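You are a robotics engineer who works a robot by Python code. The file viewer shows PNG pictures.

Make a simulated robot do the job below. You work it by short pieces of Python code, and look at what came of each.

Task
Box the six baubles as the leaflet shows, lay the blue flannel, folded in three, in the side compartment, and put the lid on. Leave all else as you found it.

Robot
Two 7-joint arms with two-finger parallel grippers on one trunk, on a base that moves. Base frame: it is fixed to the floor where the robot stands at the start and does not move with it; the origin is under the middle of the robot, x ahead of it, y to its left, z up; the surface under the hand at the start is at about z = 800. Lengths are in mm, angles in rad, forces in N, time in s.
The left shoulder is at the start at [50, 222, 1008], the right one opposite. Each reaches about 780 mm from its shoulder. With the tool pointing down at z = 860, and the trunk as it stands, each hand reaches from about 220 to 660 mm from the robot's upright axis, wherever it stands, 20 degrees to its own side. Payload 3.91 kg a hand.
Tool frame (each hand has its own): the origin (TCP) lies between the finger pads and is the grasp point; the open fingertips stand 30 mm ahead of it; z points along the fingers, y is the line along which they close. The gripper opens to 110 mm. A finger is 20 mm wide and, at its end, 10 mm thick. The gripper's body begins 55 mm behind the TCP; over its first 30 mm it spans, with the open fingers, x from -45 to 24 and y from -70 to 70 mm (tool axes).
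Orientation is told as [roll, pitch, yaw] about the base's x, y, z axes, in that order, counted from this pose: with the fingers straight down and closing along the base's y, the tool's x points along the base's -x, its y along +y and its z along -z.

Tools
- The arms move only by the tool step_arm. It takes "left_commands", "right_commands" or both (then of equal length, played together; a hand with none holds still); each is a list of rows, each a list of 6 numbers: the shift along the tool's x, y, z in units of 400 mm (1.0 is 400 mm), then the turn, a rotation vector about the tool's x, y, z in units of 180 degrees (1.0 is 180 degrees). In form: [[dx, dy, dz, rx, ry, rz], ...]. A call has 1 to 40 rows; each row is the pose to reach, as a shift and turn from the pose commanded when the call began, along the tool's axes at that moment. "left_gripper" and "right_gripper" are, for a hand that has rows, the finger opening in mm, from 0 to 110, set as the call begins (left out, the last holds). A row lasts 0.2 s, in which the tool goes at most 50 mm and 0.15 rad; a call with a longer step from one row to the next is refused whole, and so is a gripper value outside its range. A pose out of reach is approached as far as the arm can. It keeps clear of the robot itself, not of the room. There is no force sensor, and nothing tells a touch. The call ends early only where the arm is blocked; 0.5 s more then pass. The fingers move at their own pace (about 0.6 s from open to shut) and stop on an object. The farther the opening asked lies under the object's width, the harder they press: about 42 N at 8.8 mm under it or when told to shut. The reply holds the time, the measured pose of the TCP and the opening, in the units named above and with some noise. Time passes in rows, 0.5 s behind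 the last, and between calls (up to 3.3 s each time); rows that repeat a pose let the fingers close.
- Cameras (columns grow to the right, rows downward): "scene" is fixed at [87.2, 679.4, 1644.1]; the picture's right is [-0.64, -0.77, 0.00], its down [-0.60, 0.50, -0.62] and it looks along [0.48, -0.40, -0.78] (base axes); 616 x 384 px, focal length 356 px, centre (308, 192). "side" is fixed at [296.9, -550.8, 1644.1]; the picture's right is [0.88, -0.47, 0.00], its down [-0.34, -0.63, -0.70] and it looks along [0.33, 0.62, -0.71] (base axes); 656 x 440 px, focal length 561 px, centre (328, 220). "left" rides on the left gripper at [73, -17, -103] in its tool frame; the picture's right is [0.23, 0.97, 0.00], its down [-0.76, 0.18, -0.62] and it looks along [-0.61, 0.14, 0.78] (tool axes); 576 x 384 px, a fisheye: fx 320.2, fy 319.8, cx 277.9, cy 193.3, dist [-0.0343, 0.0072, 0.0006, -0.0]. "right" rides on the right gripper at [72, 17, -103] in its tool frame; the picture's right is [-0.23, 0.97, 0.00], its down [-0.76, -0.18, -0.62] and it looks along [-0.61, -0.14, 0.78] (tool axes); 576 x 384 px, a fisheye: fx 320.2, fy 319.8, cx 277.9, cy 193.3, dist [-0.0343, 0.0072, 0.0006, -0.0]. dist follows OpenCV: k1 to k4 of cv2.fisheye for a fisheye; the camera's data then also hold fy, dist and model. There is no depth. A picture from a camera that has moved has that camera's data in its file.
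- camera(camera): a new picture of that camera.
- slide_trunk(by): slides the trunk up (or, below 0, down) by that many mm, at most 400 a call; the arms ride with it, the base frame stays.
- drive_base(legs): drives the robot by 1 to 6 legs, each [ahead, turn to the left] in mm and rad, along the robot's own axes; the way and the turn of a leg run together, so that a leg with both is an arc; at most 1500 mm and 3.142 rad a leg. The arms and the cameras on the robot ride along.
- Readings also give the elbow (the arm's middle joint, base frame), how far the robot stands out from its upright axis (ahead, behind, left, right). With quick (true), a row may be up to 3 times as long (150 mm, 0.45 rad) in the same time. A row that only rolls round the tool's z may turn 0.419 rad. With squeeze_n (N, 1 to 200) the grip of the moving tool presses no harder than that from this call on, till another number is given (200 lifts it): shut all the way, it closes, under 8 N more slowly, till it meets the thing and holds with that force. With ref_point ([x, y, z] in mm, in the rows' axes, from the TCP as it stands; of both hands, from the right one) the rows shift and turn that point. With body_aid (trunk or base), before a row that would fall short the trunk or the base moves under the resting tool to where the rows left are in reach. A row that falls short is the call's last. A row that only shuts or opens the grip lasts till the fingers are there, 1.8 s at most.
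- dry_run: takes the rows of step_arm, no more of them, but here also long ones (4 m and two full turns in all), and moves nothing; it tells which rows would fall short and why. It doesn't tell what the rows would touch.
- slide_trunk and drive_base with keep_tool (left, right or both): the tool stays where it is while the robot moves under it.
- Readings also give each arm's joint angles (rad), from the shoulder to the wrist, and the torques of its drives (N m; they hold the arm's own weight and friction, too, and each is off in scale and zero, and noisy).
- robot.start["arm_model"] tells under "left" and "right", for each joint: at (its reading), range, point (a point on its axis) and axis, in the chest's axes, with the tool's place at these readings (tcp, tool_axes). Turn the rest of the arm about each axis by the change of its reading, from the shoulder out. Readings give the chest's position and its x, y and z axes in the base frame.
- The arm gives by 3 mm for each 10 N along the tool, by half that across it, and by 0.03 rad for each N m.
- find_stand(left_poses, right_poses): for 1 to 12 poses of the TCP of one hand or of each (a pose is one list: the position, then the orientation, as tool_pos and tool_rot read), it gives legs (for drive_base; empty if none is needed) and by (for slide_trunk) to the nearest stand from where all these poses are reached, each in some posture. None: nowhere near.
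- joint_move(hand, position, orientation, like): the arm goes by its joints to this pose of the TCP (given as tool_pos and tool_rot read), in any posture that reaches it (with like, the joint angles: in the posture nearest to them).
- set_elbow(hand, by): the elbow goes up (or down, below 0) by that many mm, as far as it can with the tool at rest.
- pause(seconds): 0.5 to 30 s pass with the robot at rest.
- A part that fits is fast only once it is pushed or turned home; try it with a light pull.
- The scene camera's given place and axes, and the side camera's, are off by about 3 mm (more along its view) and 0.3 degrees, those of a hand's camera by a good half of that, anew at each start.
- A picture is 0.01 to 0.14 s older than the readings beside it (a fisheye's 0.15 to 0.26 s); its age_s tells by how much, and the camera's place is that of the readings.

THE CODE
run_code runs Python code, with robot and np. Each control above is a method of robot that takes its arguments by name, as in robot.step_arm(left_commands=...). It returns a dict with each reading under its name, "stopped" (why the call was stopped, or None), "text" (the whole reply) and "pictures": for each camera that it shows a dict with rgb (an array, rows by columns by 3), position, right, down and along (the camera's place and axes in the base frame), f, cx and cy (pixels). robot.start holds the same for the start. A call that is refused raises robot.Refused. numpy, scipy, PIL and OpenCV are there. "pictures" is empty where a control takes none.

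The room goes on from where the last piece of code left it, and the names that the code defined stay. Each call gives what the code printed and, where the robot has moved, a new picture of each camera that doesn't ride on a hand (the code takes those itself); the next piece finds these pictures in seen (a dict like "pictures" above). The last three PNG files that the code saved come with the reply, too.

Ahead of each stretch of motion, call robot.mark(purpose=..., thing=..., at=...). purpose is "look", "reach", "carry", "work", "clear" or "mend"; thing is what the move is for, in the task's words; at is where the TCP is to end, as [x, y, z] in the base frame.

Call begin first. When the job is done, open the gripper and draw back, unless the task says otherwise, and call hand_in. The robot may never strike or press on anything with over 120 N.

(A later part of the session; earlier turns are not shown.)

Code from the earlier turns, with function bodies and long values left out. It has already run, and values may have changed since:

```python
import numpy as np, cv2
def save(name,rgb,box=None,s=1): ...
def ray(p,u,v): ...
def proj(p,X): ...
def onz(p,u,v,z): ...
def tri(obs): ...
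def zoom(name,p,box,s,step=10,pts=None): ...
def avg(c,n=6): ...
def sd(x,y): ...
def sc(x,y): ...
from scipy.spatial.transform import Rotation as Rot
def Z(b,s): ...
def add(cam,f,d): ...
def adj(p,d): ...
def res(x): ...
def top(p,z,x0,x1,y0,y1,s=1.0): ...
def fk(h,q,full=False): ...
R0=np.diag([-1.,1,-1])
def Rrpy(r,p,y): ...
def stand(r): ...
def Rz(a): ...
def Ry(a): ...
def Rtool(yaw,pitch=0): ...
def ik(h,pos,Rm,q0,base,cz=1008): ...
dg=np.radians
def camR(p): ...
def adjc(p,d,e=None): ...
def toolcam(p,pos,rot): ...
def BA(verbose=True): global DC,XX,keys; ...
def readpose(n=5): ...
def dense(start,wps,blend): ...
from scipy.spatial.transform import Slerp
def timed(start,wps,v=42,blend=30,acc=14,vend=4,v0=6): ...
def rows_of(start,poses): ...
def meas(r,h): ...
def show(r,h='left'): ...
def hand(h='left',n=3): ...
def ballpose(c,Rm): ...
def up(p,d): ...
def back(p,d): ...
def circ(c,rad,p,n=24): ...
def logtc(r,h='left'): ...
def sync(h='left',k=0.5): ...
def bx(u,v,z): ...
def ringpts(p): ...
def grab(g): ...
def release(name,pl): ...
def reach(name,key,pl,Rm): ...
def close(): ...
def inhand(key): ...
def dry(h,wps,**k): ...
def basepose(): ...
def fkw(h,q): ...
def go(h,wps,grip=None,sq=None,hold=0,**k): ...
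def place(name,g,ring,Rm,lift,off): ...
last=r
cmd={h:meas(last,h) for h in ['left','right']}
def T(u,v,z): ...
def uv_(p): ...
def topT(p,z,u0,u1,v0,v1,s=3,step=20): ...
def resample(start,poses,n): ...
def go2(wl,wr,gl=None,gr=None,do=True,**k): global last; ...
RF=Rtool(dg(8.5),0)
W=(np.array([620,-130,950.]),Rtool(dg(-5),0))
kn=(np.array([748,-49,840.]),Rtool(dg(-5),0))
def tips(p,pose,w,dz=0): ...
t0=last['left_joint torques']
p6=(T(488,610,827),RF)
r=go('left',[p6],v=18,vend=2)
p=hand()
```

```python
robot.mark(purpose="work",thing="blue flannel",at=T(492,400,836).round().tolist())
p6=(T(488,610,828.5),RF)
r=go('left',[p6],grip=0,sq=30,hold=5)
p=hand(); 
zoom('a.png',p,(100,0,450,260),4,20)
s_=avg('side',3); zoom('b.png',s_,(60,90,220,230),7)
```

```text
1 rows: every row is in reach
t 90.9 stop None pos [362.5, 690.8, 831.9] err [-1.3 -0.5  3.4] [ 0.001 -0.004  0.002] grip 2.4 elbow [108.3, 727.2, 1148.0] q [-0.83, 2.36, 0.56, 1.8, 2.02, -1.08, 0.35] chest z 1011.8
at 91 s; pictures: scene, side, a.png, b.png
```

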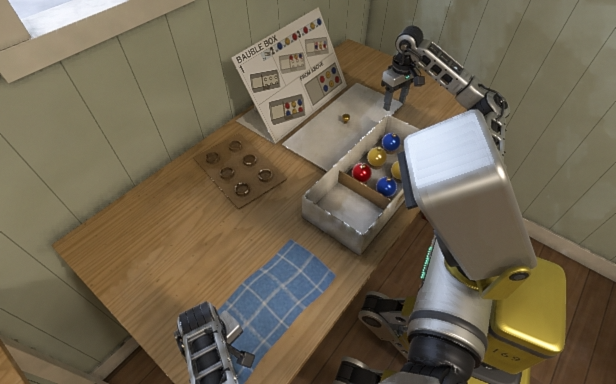

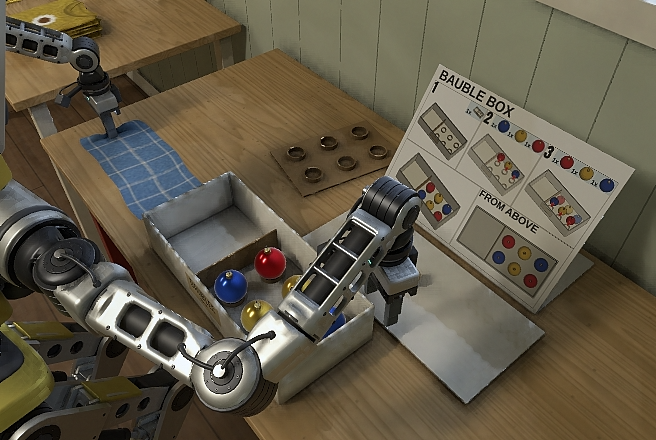

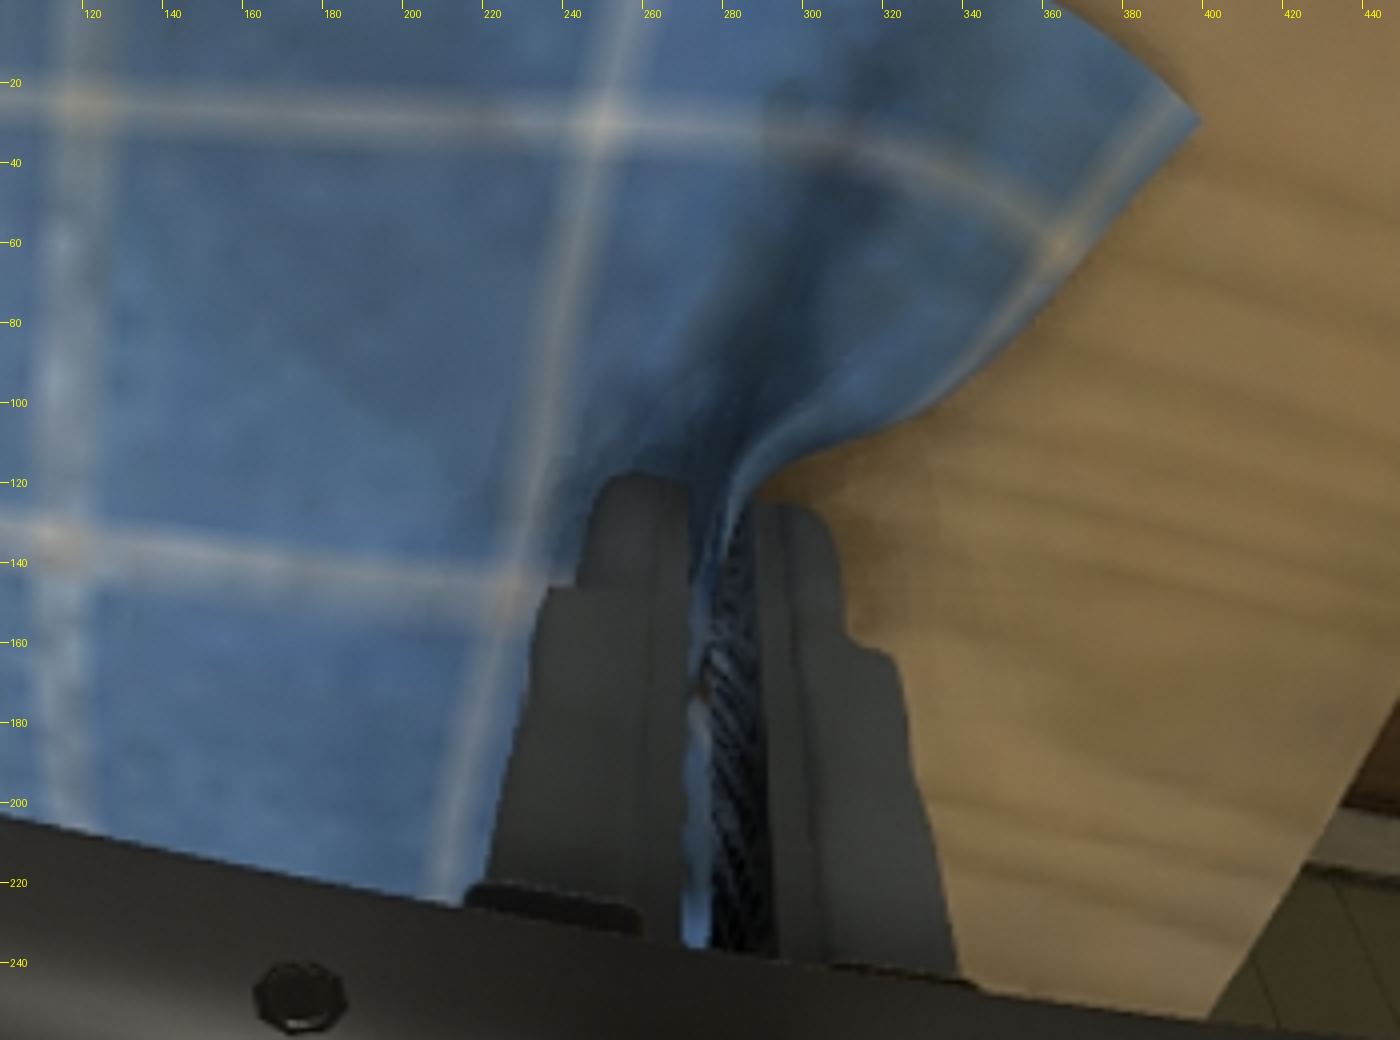

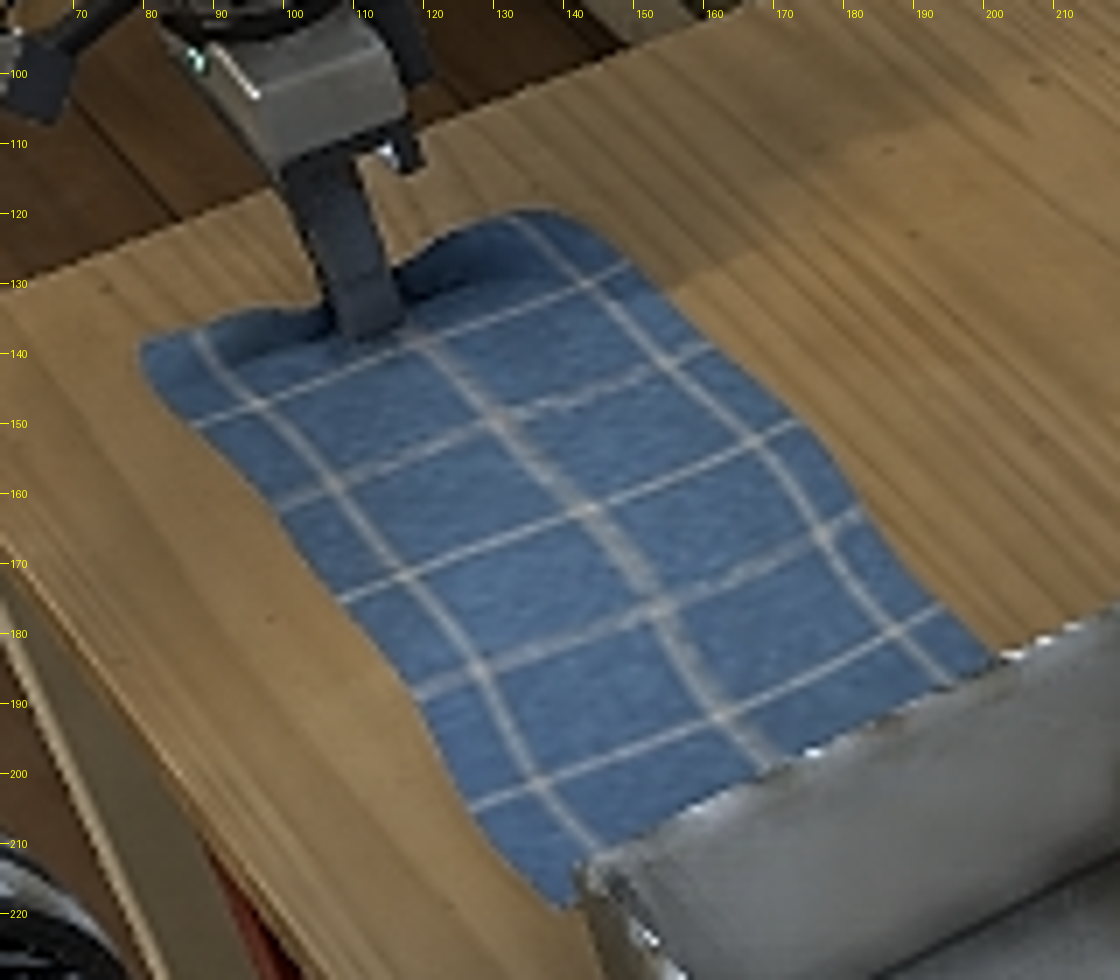

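```python
def Rlean(yaw,lean): return Rz(yaw)@Rot.from_rotvec([lean,0,0]).as_matrix()@R0   # lean>0: the hand's top leans to -v
def tip(u,v,z,lean,yaw=8.5):
    Rm=Rlean(dg(yaw),dg(lean)); return (T(u,v,z)-30*Rm[:,2],Rm)
print(Rlean(0,0.5)[:,2])
topT(adjc(avg('scene',3),DC['scene']),801,380,600,240,600,3).save('c.png')
def arc(u0,u1,v0,v1,z1,h,lean,phis,yaw=8.5):
    out=[]
    for f in phis:
        a=dg(f); out.append(tip(u0+(u1-u0)*f/180,(v0+v1)/2+(v0-v1)/2*np.cos(a),802+h*np.sin(a)+(z1-802)*f/180,lean*np.clip((f-70)/100,0,1),yaw))
    return out
A1=arc(488,493,610,455,814,70,40,np.arange(15,181,15))
dry('left',A1+[back(A1[-1],60)],v=24,blend=10)
r=go('left',A1[:7],v=22,blend=10)
p=hand(); zoom('a.png',p,(0,0,576,384),2,20)
s_=avg('side',3); zoom('b.png',s_,(60,90,220,230),7)
```

```text
[ 0.          0.47942554 -0.87758256]
17 rows: left hand would fall short: row 9, 10, 11, 12, 13, 14, 15, 16, 17 (row 9: joint 1, 2 at its end (1 is at the shoulder); short by 4.0 mm and 0.017 rad; another posture of the arm reaches the last pose; with body_aid the robot looks for a place from which the rows are in reach)
9 rows: every row is in reach
t 93.2 stop None pos [386.1, 588.7, 906.3] err [-0.1 -0.1  0.6] [ 0.001 -0.001 -0.   ] grip 2.4 elbow [158.3, 692.3, 1168.8] q [-0.86, 2.57, 0.96, 1.9, 1.92, -1.43, 0.81] chest z 1009.9
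at 94 s; pictures: scene, side, c.png, a.png, b.png
```

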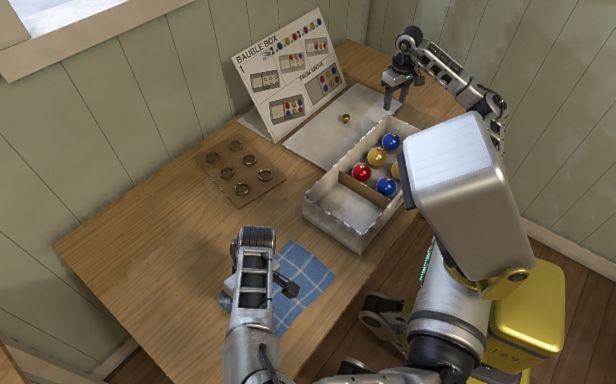

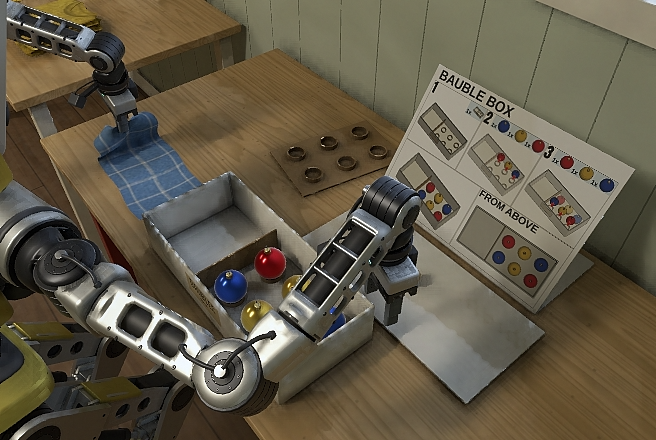

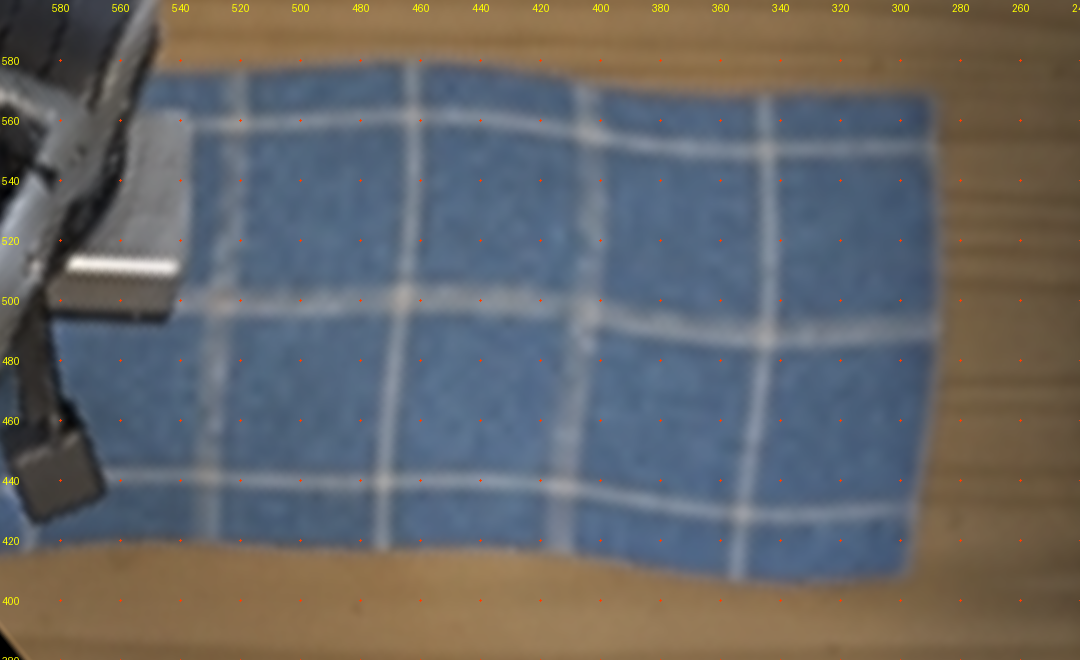

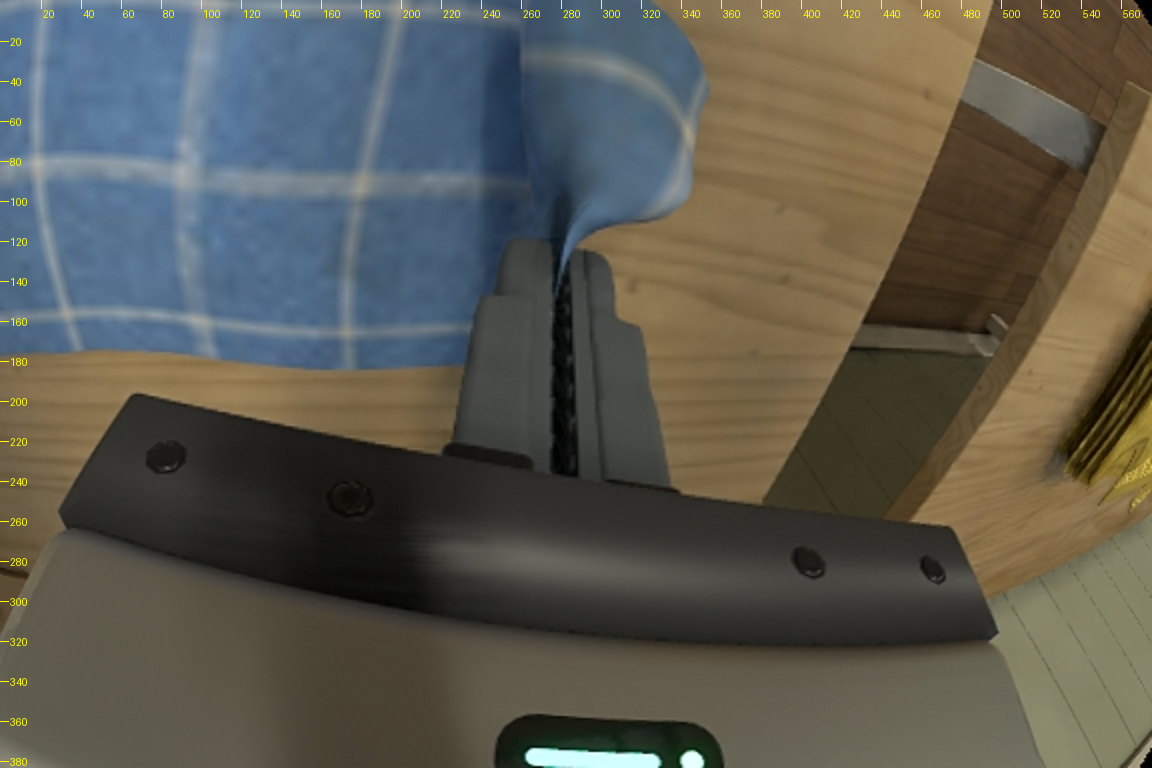

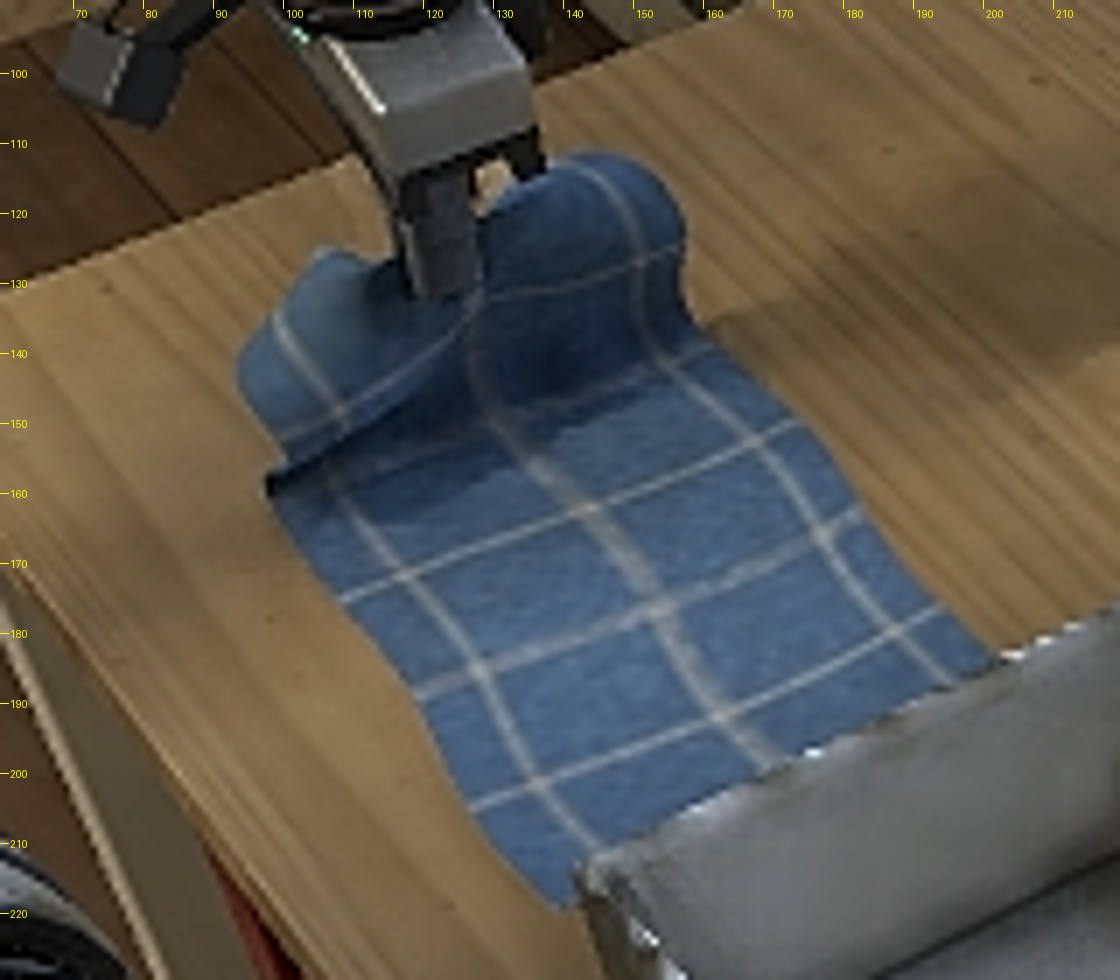

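```python
bp,cz=basepose(); q0=np.array(last['left_joint angles'])
F2=[tip(492,305,850,0),tip(492,305,802,0),tip(492,385,872,0),tip(492,480,814,-40),tip(492,520,870,-40)]
for turn in [-15,-25,-32]:
    q=q0.copy()
    for f in np.linspace(0,1,6): q,e,el=ik('left',*cmd['left'],q,(bp[0],bp[1],bp[2]+dg(turn)*f),cz)
    print(turn,q.round(2),round(e,1))
    for ps in A1[8::1][::3]+[A1[-1],back(A1[-1],60)]+F2:
        q,e,el=ik('left',*ps,q,(bp[0],bp[1],bp[2]+dg(turn)),cz); print('   ',uv_(ps[0]).round(),q.round(2),round(e,1),el.round())
```

```text
-15 [-0.67  2.19  0.8   2.14  1.84 -1.55  0.94] 0.0
    [491. 465. 887.] [-0.78  2.48  0.83  2.14  1.83 -1.54  1.17] 0.0 [ 243.  674. 1174.]
    [492. 436. 837.] [-1.15  2.57  1.04  2.12  1.61 -1.81  1.39] 18.3 [ 306.  661. 1106.]
    [492. 436. 837.] [-1.15  2.57  1.04  2.12  1.61 -1.81  1.39] 18.3 [ 306.  661. 1106.]
    [491. 397. 883.] [-1.15  2.57  1.24  2.1   1.71 -1.95  1.4 ] 36.4 [ 306.  660. 1110.]
    [492. 305. 880.] [-1.15  2.57  1.32  2.03  1.88 -1.4   1.36] 5.7 [ 305.  659. 1111.]
    [492. 305. 832.] [-1.15  2.57  1.17  2.08  1.8  -1.24  1.37] 14.5 [ 306.  660. 1108.]
    [492. 385. 902.] [-1.    2.33  1.21  2.1   1.94 -1.44  1.17] 0.0 [ 245.  706. 1122.]
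    [493. 499. 837.] [-1.15  1.68  1.03  1.95  2.24 -1.18  0.27] 0.0 [  94.  772. 1021.]
    [493. 539. 893.] [-1.05  1.63  1.12  1.86  2.29 -1.42  0.28] 0.0 [  77.  772. 1020.]
-25 [-0.5   1.85  0.72  2.28  1.76 -1.77  1.01] 0.0
    [491. 465. 887.] [-0.69  2.19  0.77  2.29  1.77 -1.68  1.26] 0.0 [ 263.  702. 1143.]
    [492. 436. 837.] [-0.95  2.53  0.76  2.23  1.72 -1.66  1.51] 0.0 [ 347.  628. 1145.]
    [492. 436. 837.] [-0.95  2.53  0.76  2.23  1.72 -1.66  1.51] 0.0 [ 347.  628. 1145.]
    [491. 397. 883.] [-0.98  2.57  1.    2.16  1.85 -1.83  1.53] 0.0 [ 355.  617. 1145.]
    [492. 305. 880.] [-1.05  2.37  1.21  2.17  1.89 -1.38  1.46] 0.0 [ 334.  662. 1117.]
    [492. 305. 832.] [-1.14  2.39  1.14  2.2   1.75 -1.29  1.5 ] 0.0 [ 346.  660. 1097.]
    [492. 385. 902.] [-0.96  2.07  1.21  2.25  1.9  -1.54  1.27] 0.0 [ 267.  722. 1094.]
    [493. 499. 837.] [-1.    1.31  1.01  2.06  2.09 -1.35  0.36] 0.0 [ 89. 761. 968.]
    [493. 539. 893.] [-0.94  1.29  1.18  1.96  2.16 -1.6   0.38] 0.0 [ 85. 760. 965.]
-32 [ 0.31  1.9  -0.12  2.36  1.8  -1.69  0.97] 0.1
    [491. 465. 887.] [-0.27  2.28  0.27  2.39  1.85 -1.47  1.22] 0.0 [ 259.  673. 1195.]
    [492. 436. 837.] [-0.72  2.57  0.46  2.33  1.79 -1.45  1.53] 0.0 [ 359.  592. 1190.]
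    [492. 436. 837.] [-0.72  2.57  0.46  2.33  1.79 -1.45  1.53] 0.0 [ 359.  592. 1189.]
    [491. 397. 883.] [-0.72  2.57  0.69  2.27  1.95 -1.63  1.52] 0.0 [ 358.  589. 1193.]
    [492. 305. 880.] [-0.73  2.3   0.87  2.28  1.98 -1.23  1.45] 0.0 [ 335.  652. 1158.]
    [492. 305. 832.] [-0.84  2.33  0.8   2.31  1.82 -1.12  1.52] 0.0 [ 354.  645. 1143.]
    [492. 385. 902.] [-0.57  1.93  0.82  2.35  1.94 -1.51  1.27] 0.0 [ 269.  723. 1103.]
    [493. 499. 837.] [-0.73  0.98  0.99  2.11  1.93 -1.65  0.45] 0.0 [ 99. 727. 890.]
    [493. 539. 893.] [-0.7   1.03  1.19  2.    2.05 -1.85  0.48] 0.0 [110. 734. 901.]
at 94 s; pictures: none, as the robot has not moved
```

```python
r=robot.drive_base(legs=[[0,float(dg(-28))]],keep_tool='left'); last=r; show(r); print(r['text'])
cmd['right']=meas(last,'right'); sync(k=0.7)
dry('left',A1[7:]+[back(A1[-1],60)],v=24,blend=10)
p=hand(); zoom('a.png',p,(0,0,576,384),2,20)
```

```text
t 98.2 stop None pos [383.4, 591.4, 906.5] err [-2.8  2.6  0.8] [-0.003 -0.001  0.006] grip 2.4 elbow [193.6, 757.5, 1060.2] q [-0.4, 1.74, 0.67, 2.32, 1.74, -1.86, 1.02] chest z 1009.4
time_s: 98.2
left_tool_pos: [383.4, 591.4, 906.5]
left_tool_rot: [0.241, 0.0, 0.154]
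left_grip_width: 2.4
left_joint angles: [-0.401, 1.738, 0.672, 2.316, 1.737, -1.864, 1.019]
left_joint torques: [4.65, 8.44, 4.61, -2.69, -0.08, -0.18, -0.07]
left_elbow: [193.6, 757.5, 1060.2]
right_tool_pos: [384.3, -334.6, 949.7]
right_tool_rot: [0.002, 0.001, -0.569]
right_grip_width: 56.5
right_joint angles: [1.656, 1.562, -1.213, 1.463, -1.618, 2.011, -2.726]
right_joint torques: [4.82, -1.32, 5.54, 0.25, 0.01, -0.07, 0.08]
right_elbow: [129.7, -276.4, 1018.1]
trunk travel left (down, up): [-251.0, 231.0]
robot x, y, heading: [81.4, 251.0, -0.05]
stands out: [377.0, 293.0, 581.0, 629.0]
chest position: [83.4, 246.8, 1009.4]
chest axes: [[0.999, -0.0449, 0.0], [0.0449, 0.999, -0.0001], [0.0, 0.0001, 1.0]]
11 rows: every row is in reach
at 99 s; pictures: scene, side, a.png
```

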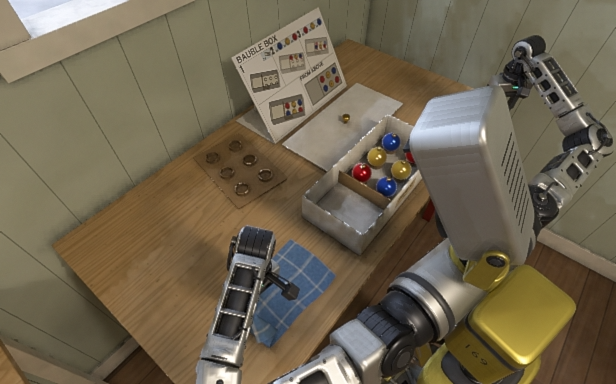

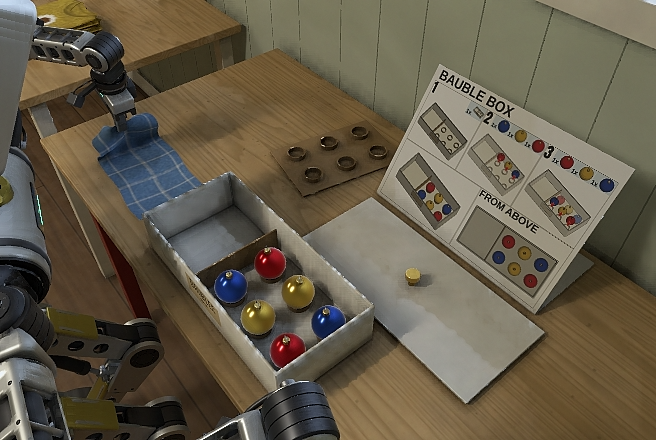

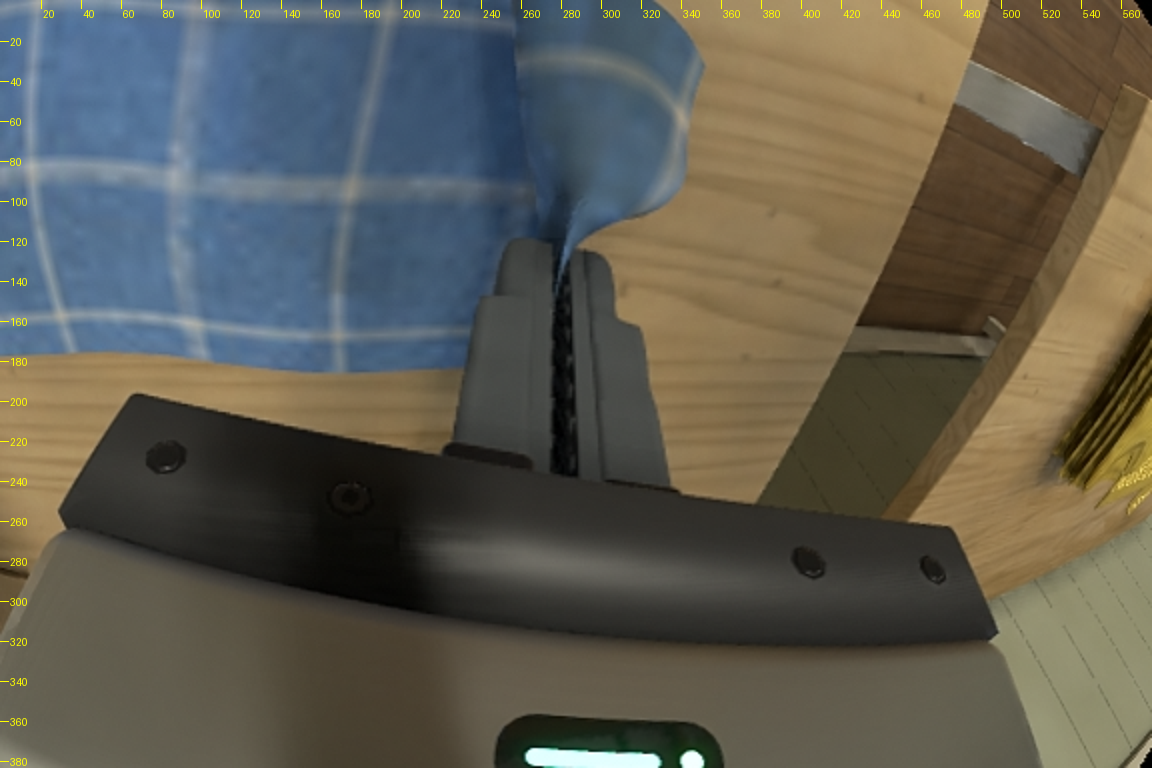

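```python
r=go('left',A1[7:],v=24,blend=10)
p=hand(); zoom('a.png',p,(0,0,576,384),2,20)
s_=avg('side',3); zoom('b.png',s_,(60,90,220,230),7)
c_=avg('scene',3); zoom('c.png',c_,(190,220,350,384),6)
```

```text
8 rows: every row is in reach
t 100.7 stop None pos [400.3, 521.6, 836.3] err [-0.6  0.7 -0.7] [ 0.    -0.003 -0.   ] grip 2.4 elbow [349.8, 620.2, 1157.5] q [-0.88, 2.52, 0.68, 2.26, 1.73, -1.61, 1.53] chest z 1009.4
at 101 s; pictures: scene, side, a.png, b.png, c.png
```

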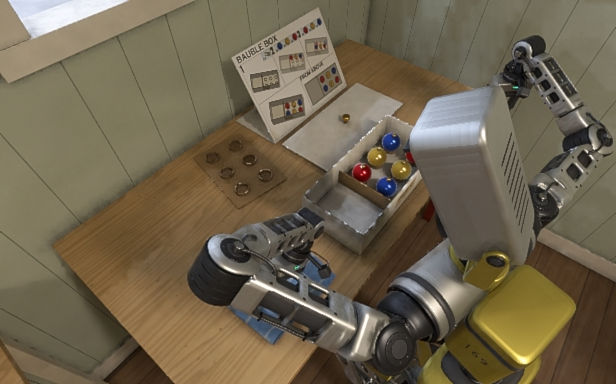

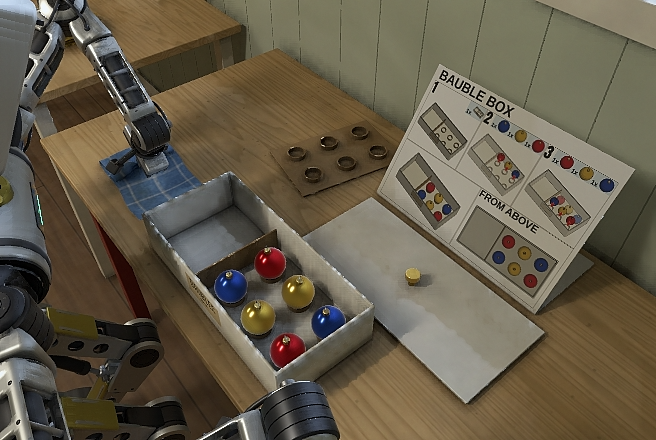

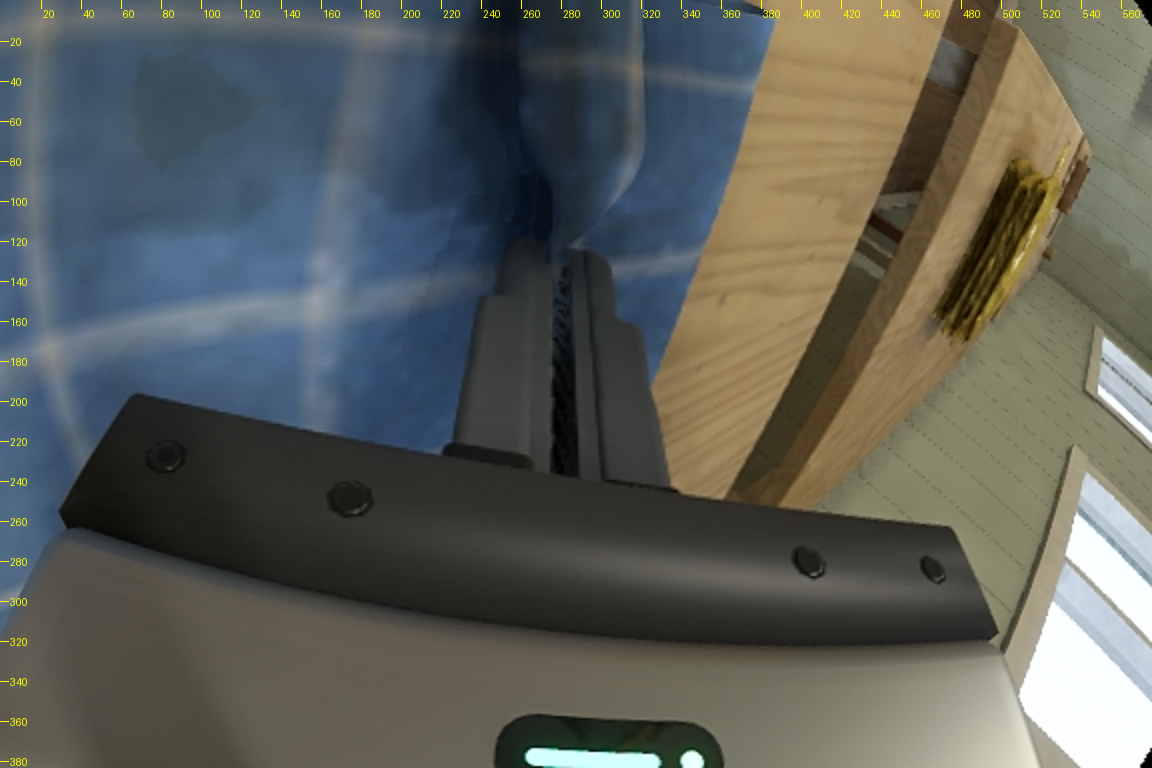

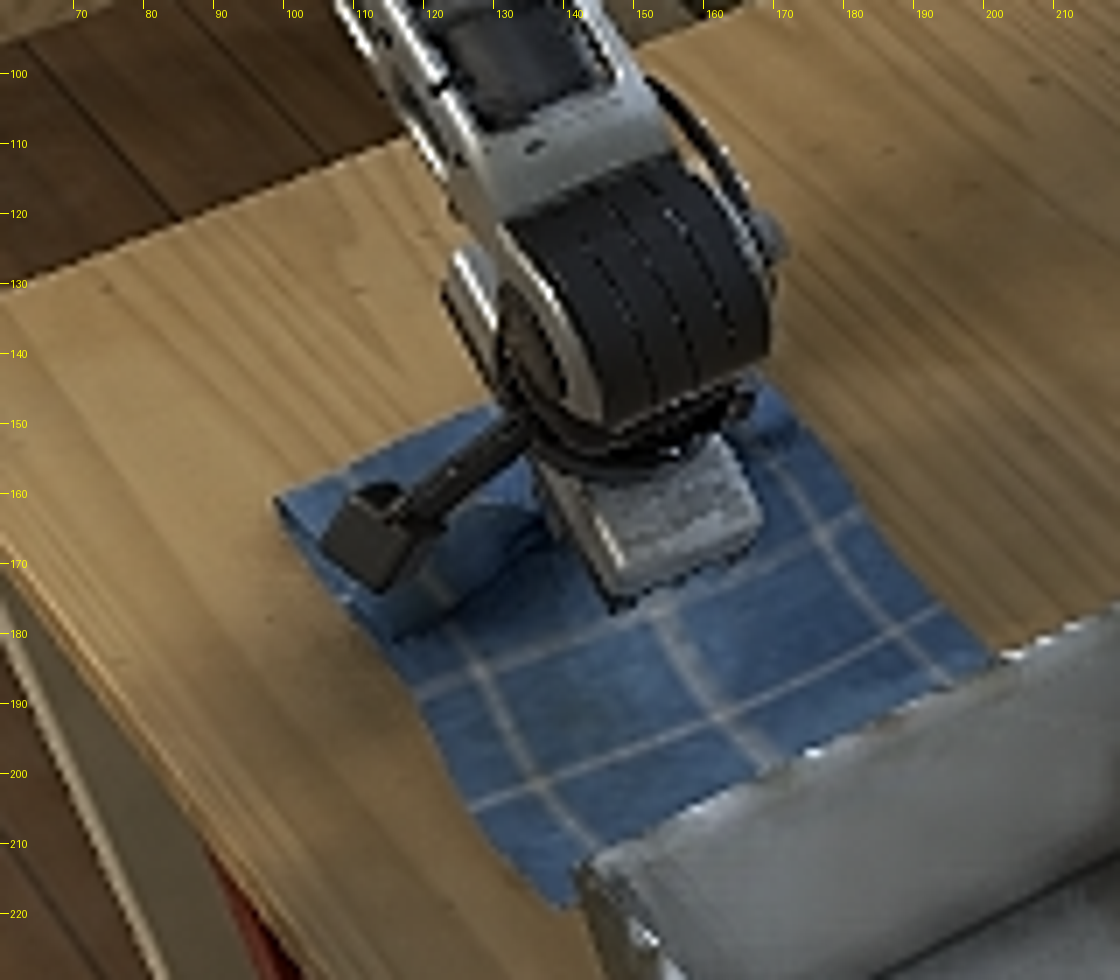

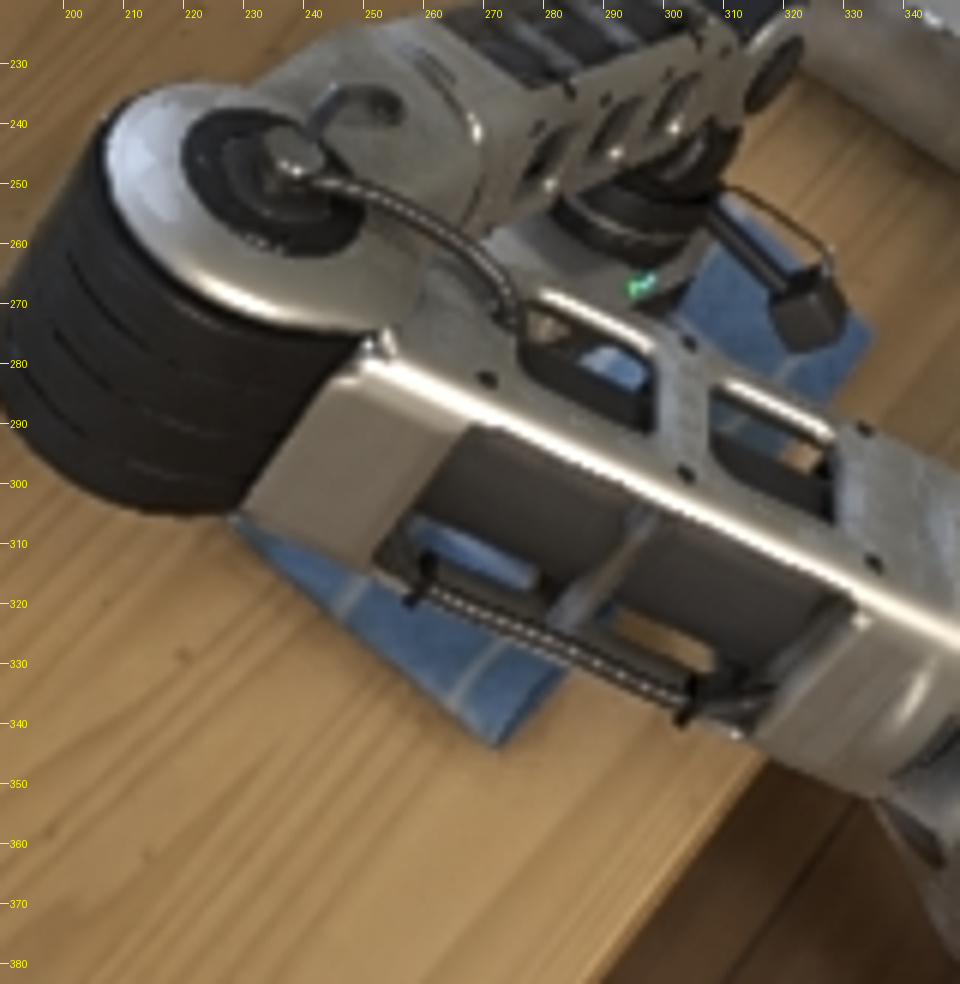

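```python
print([uv_(onz(p,*q_,803)).round() for q_ in [(386,10),(356,120),(326,193)]], uv_(onz(adjc(c_,DC['scene']),272,343.5,802)).round())
robot.mark(purpose="clear",thing="blue flannel",at=tip(493,415,850,30)[0].round().tolist())
e1=tip(493,450,821,40); e2=tip(493,410,838,32); e3=tip(491,345,868,0)
dry('left',[e1,e2,e3,tip(490,307,845,0),tip(490,307,799,0)],v=20,blend=12)
r=go('left',[e1,e2],v=14,blend=8,grip=20,v0=4,acc=6)
p=hand(); zoom('a.png',p,(0,0,576,384),2,20)
s_=avg('side',3); zoom('b.png',s_,(60,90,220,230),7)
```

```text
[array([422., 529., 803.]), array([501., 537., 803.]), array([566., 534., 803.])] [422. 522. 802.]
17 rows: every row is in reach
6 rows: every row is in reach
t 102.4 stop None pos [406.9, 480.1, 864.7] err [-2.  -0.   1.3] [-0.001 -0.001  0.003] grip 20.5 elbow [343.7, 618.2, 1165.4] q [-0.83, 2.52, 0.82, 2.23, 1.87, -1.59, 1.49] chest z 1008.8
at 102 s; pictures: scene, side, a.png, b.png
```

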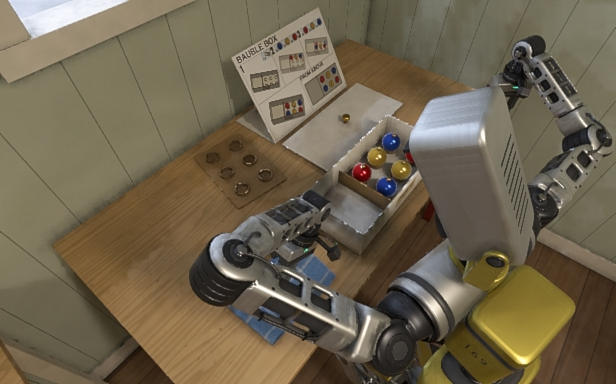

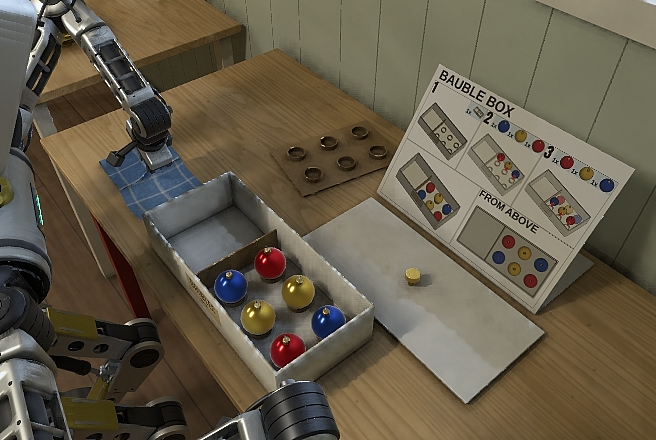

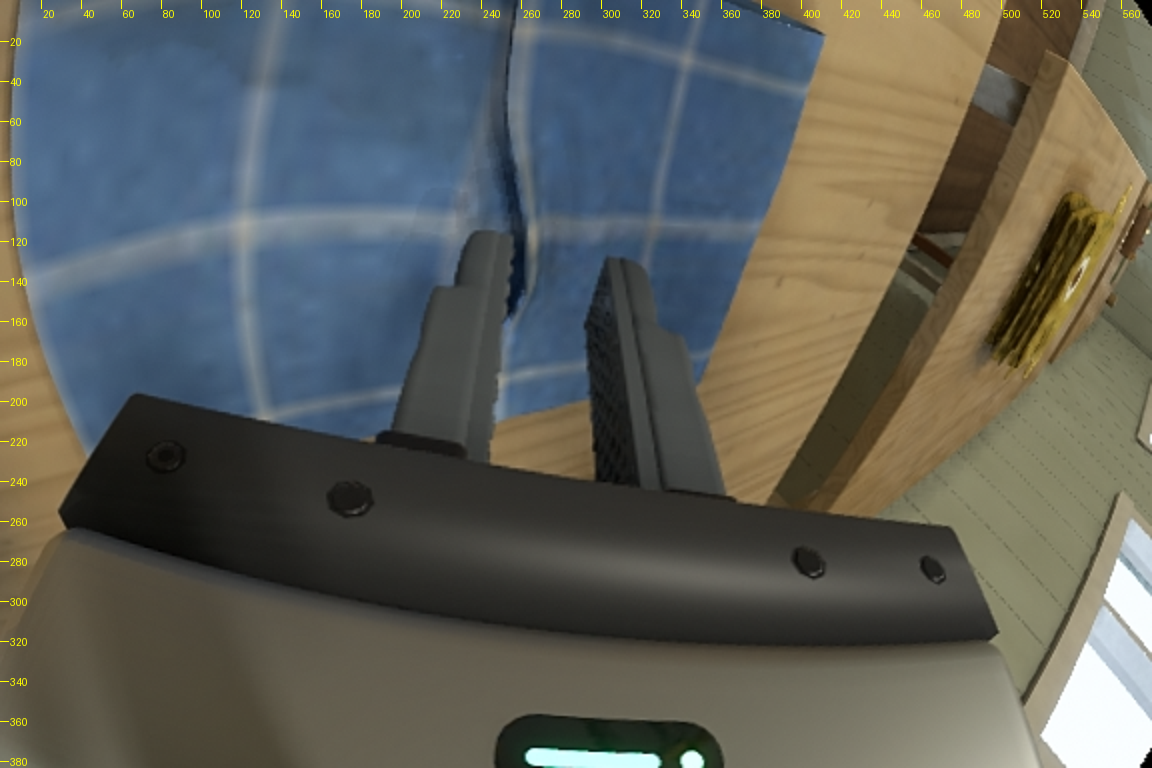

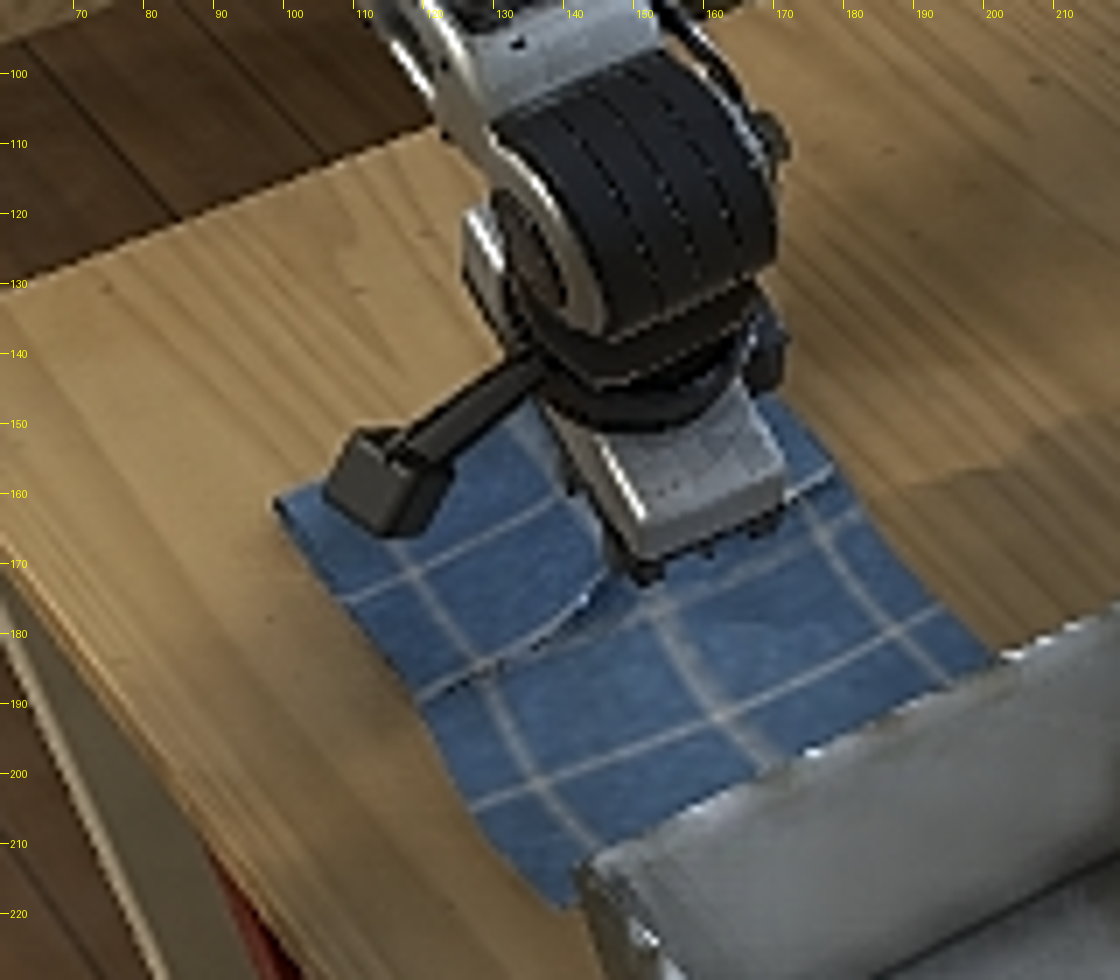

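```python
p0=tip(490,307,798.8,0,8.5)
robot.mark(purpose="reach",thing="blue flannel",at=p0[0].round().tolist())
r=go('left',[tip(491,340,858,6),up(p0,40)],v=30,blend=20,grip=46)
p=hand(); zoom('a.png',p,(0,0,576,384),2,20,tips(p,up(p0,3),46))
topT(p,801.5,390,590,240,560,4).save('b.png')
```

```text
9 rows: every row is in reach
t 104.6 stop None pos [423.3, 394.0, 868.6] err [ 0.2 -0.1 -0.2] [0.001 0.002 0.001] grip 46.4 elbow [331.0, 654.7, 1144.2] q [-0.88, 2.37, 0.99, 2.23, 1.93, -1.24, 1.45] chest z 1009.4
at 105 s; pictures: scene, side, a.png, b.png
```

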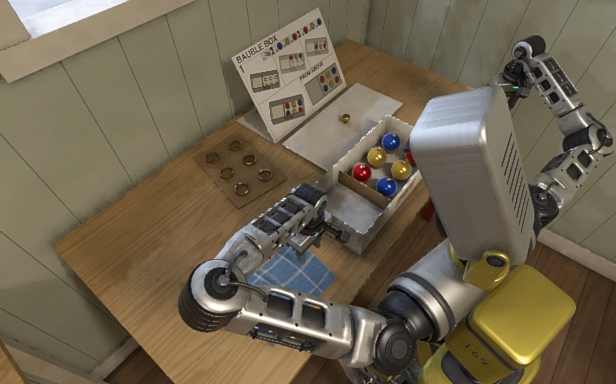

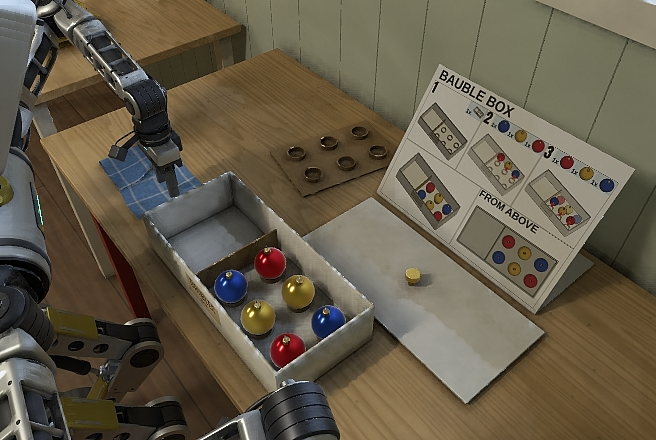

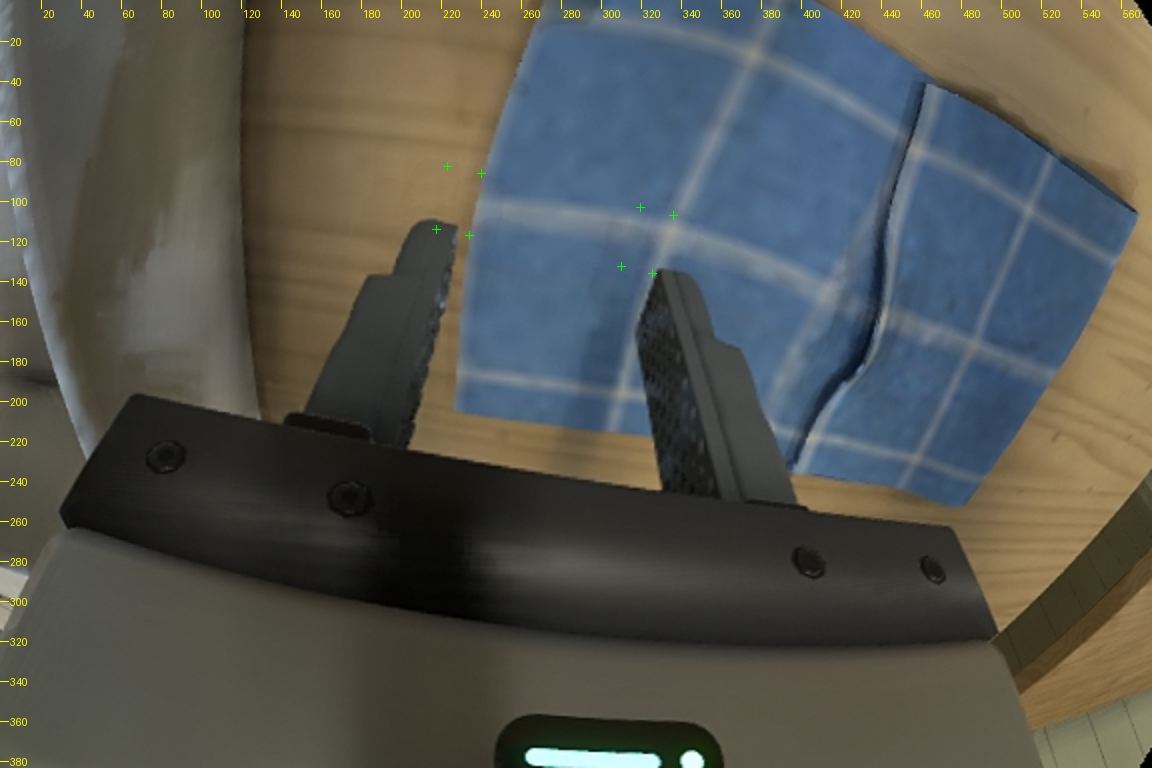

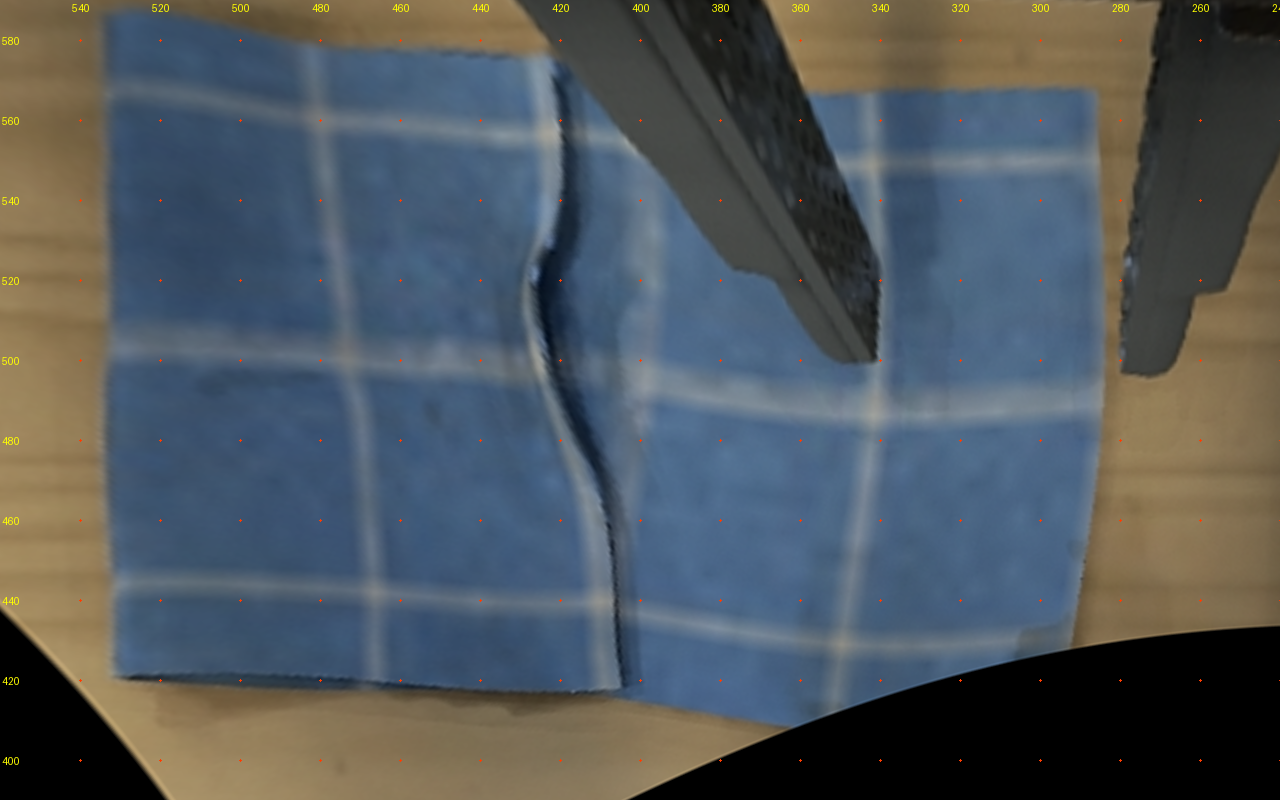

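```python
p0=tip(490,305,798.3,0,8.5)
r=go('left',[p0],v=18,vend=2)
robot.mark(purpose="work",thing="blue flannel",at=tip(495,460,818,-40)[0].round().tolist())
r=go('left',[],grip=0,sq=30,hold=5)
p=hand(); zoom('a.png',p,(0,0,576,384),2,20)
topT(p,801.5,390,590,240,560,4).save('b.png')
s_=avg('side',3); zoom('c.png',s_,(60,90,220,230),7)
```

```text
4 rows: every row is in reach
t 105.6 stop None pos [421.7, 393.1, 831.3] err [-1.8  0.9  3. ] [0.003 0.    0.004] grip 46.3 elbow [344.8, 648.8, 1133.2] q [-0.97, 2.4, 0.94, 2.25, 1.81, -1.16, 1.51] chest z 1011.2
t 108.2 stop None pos [421.3, 391.9, 831.4] err [-2.2 -0.3  3.1] [ 0.007 -0.003 -0.   ] grip 2.3 elbow [348.4, 646.5, 1133.5] q [-0.96, 2.4, 0.94, 2.25, 1.8, -1.16, 1.51] chest z 1011.0
at 108 s; pictures: scene, side, a.png, b.png, c.png
```

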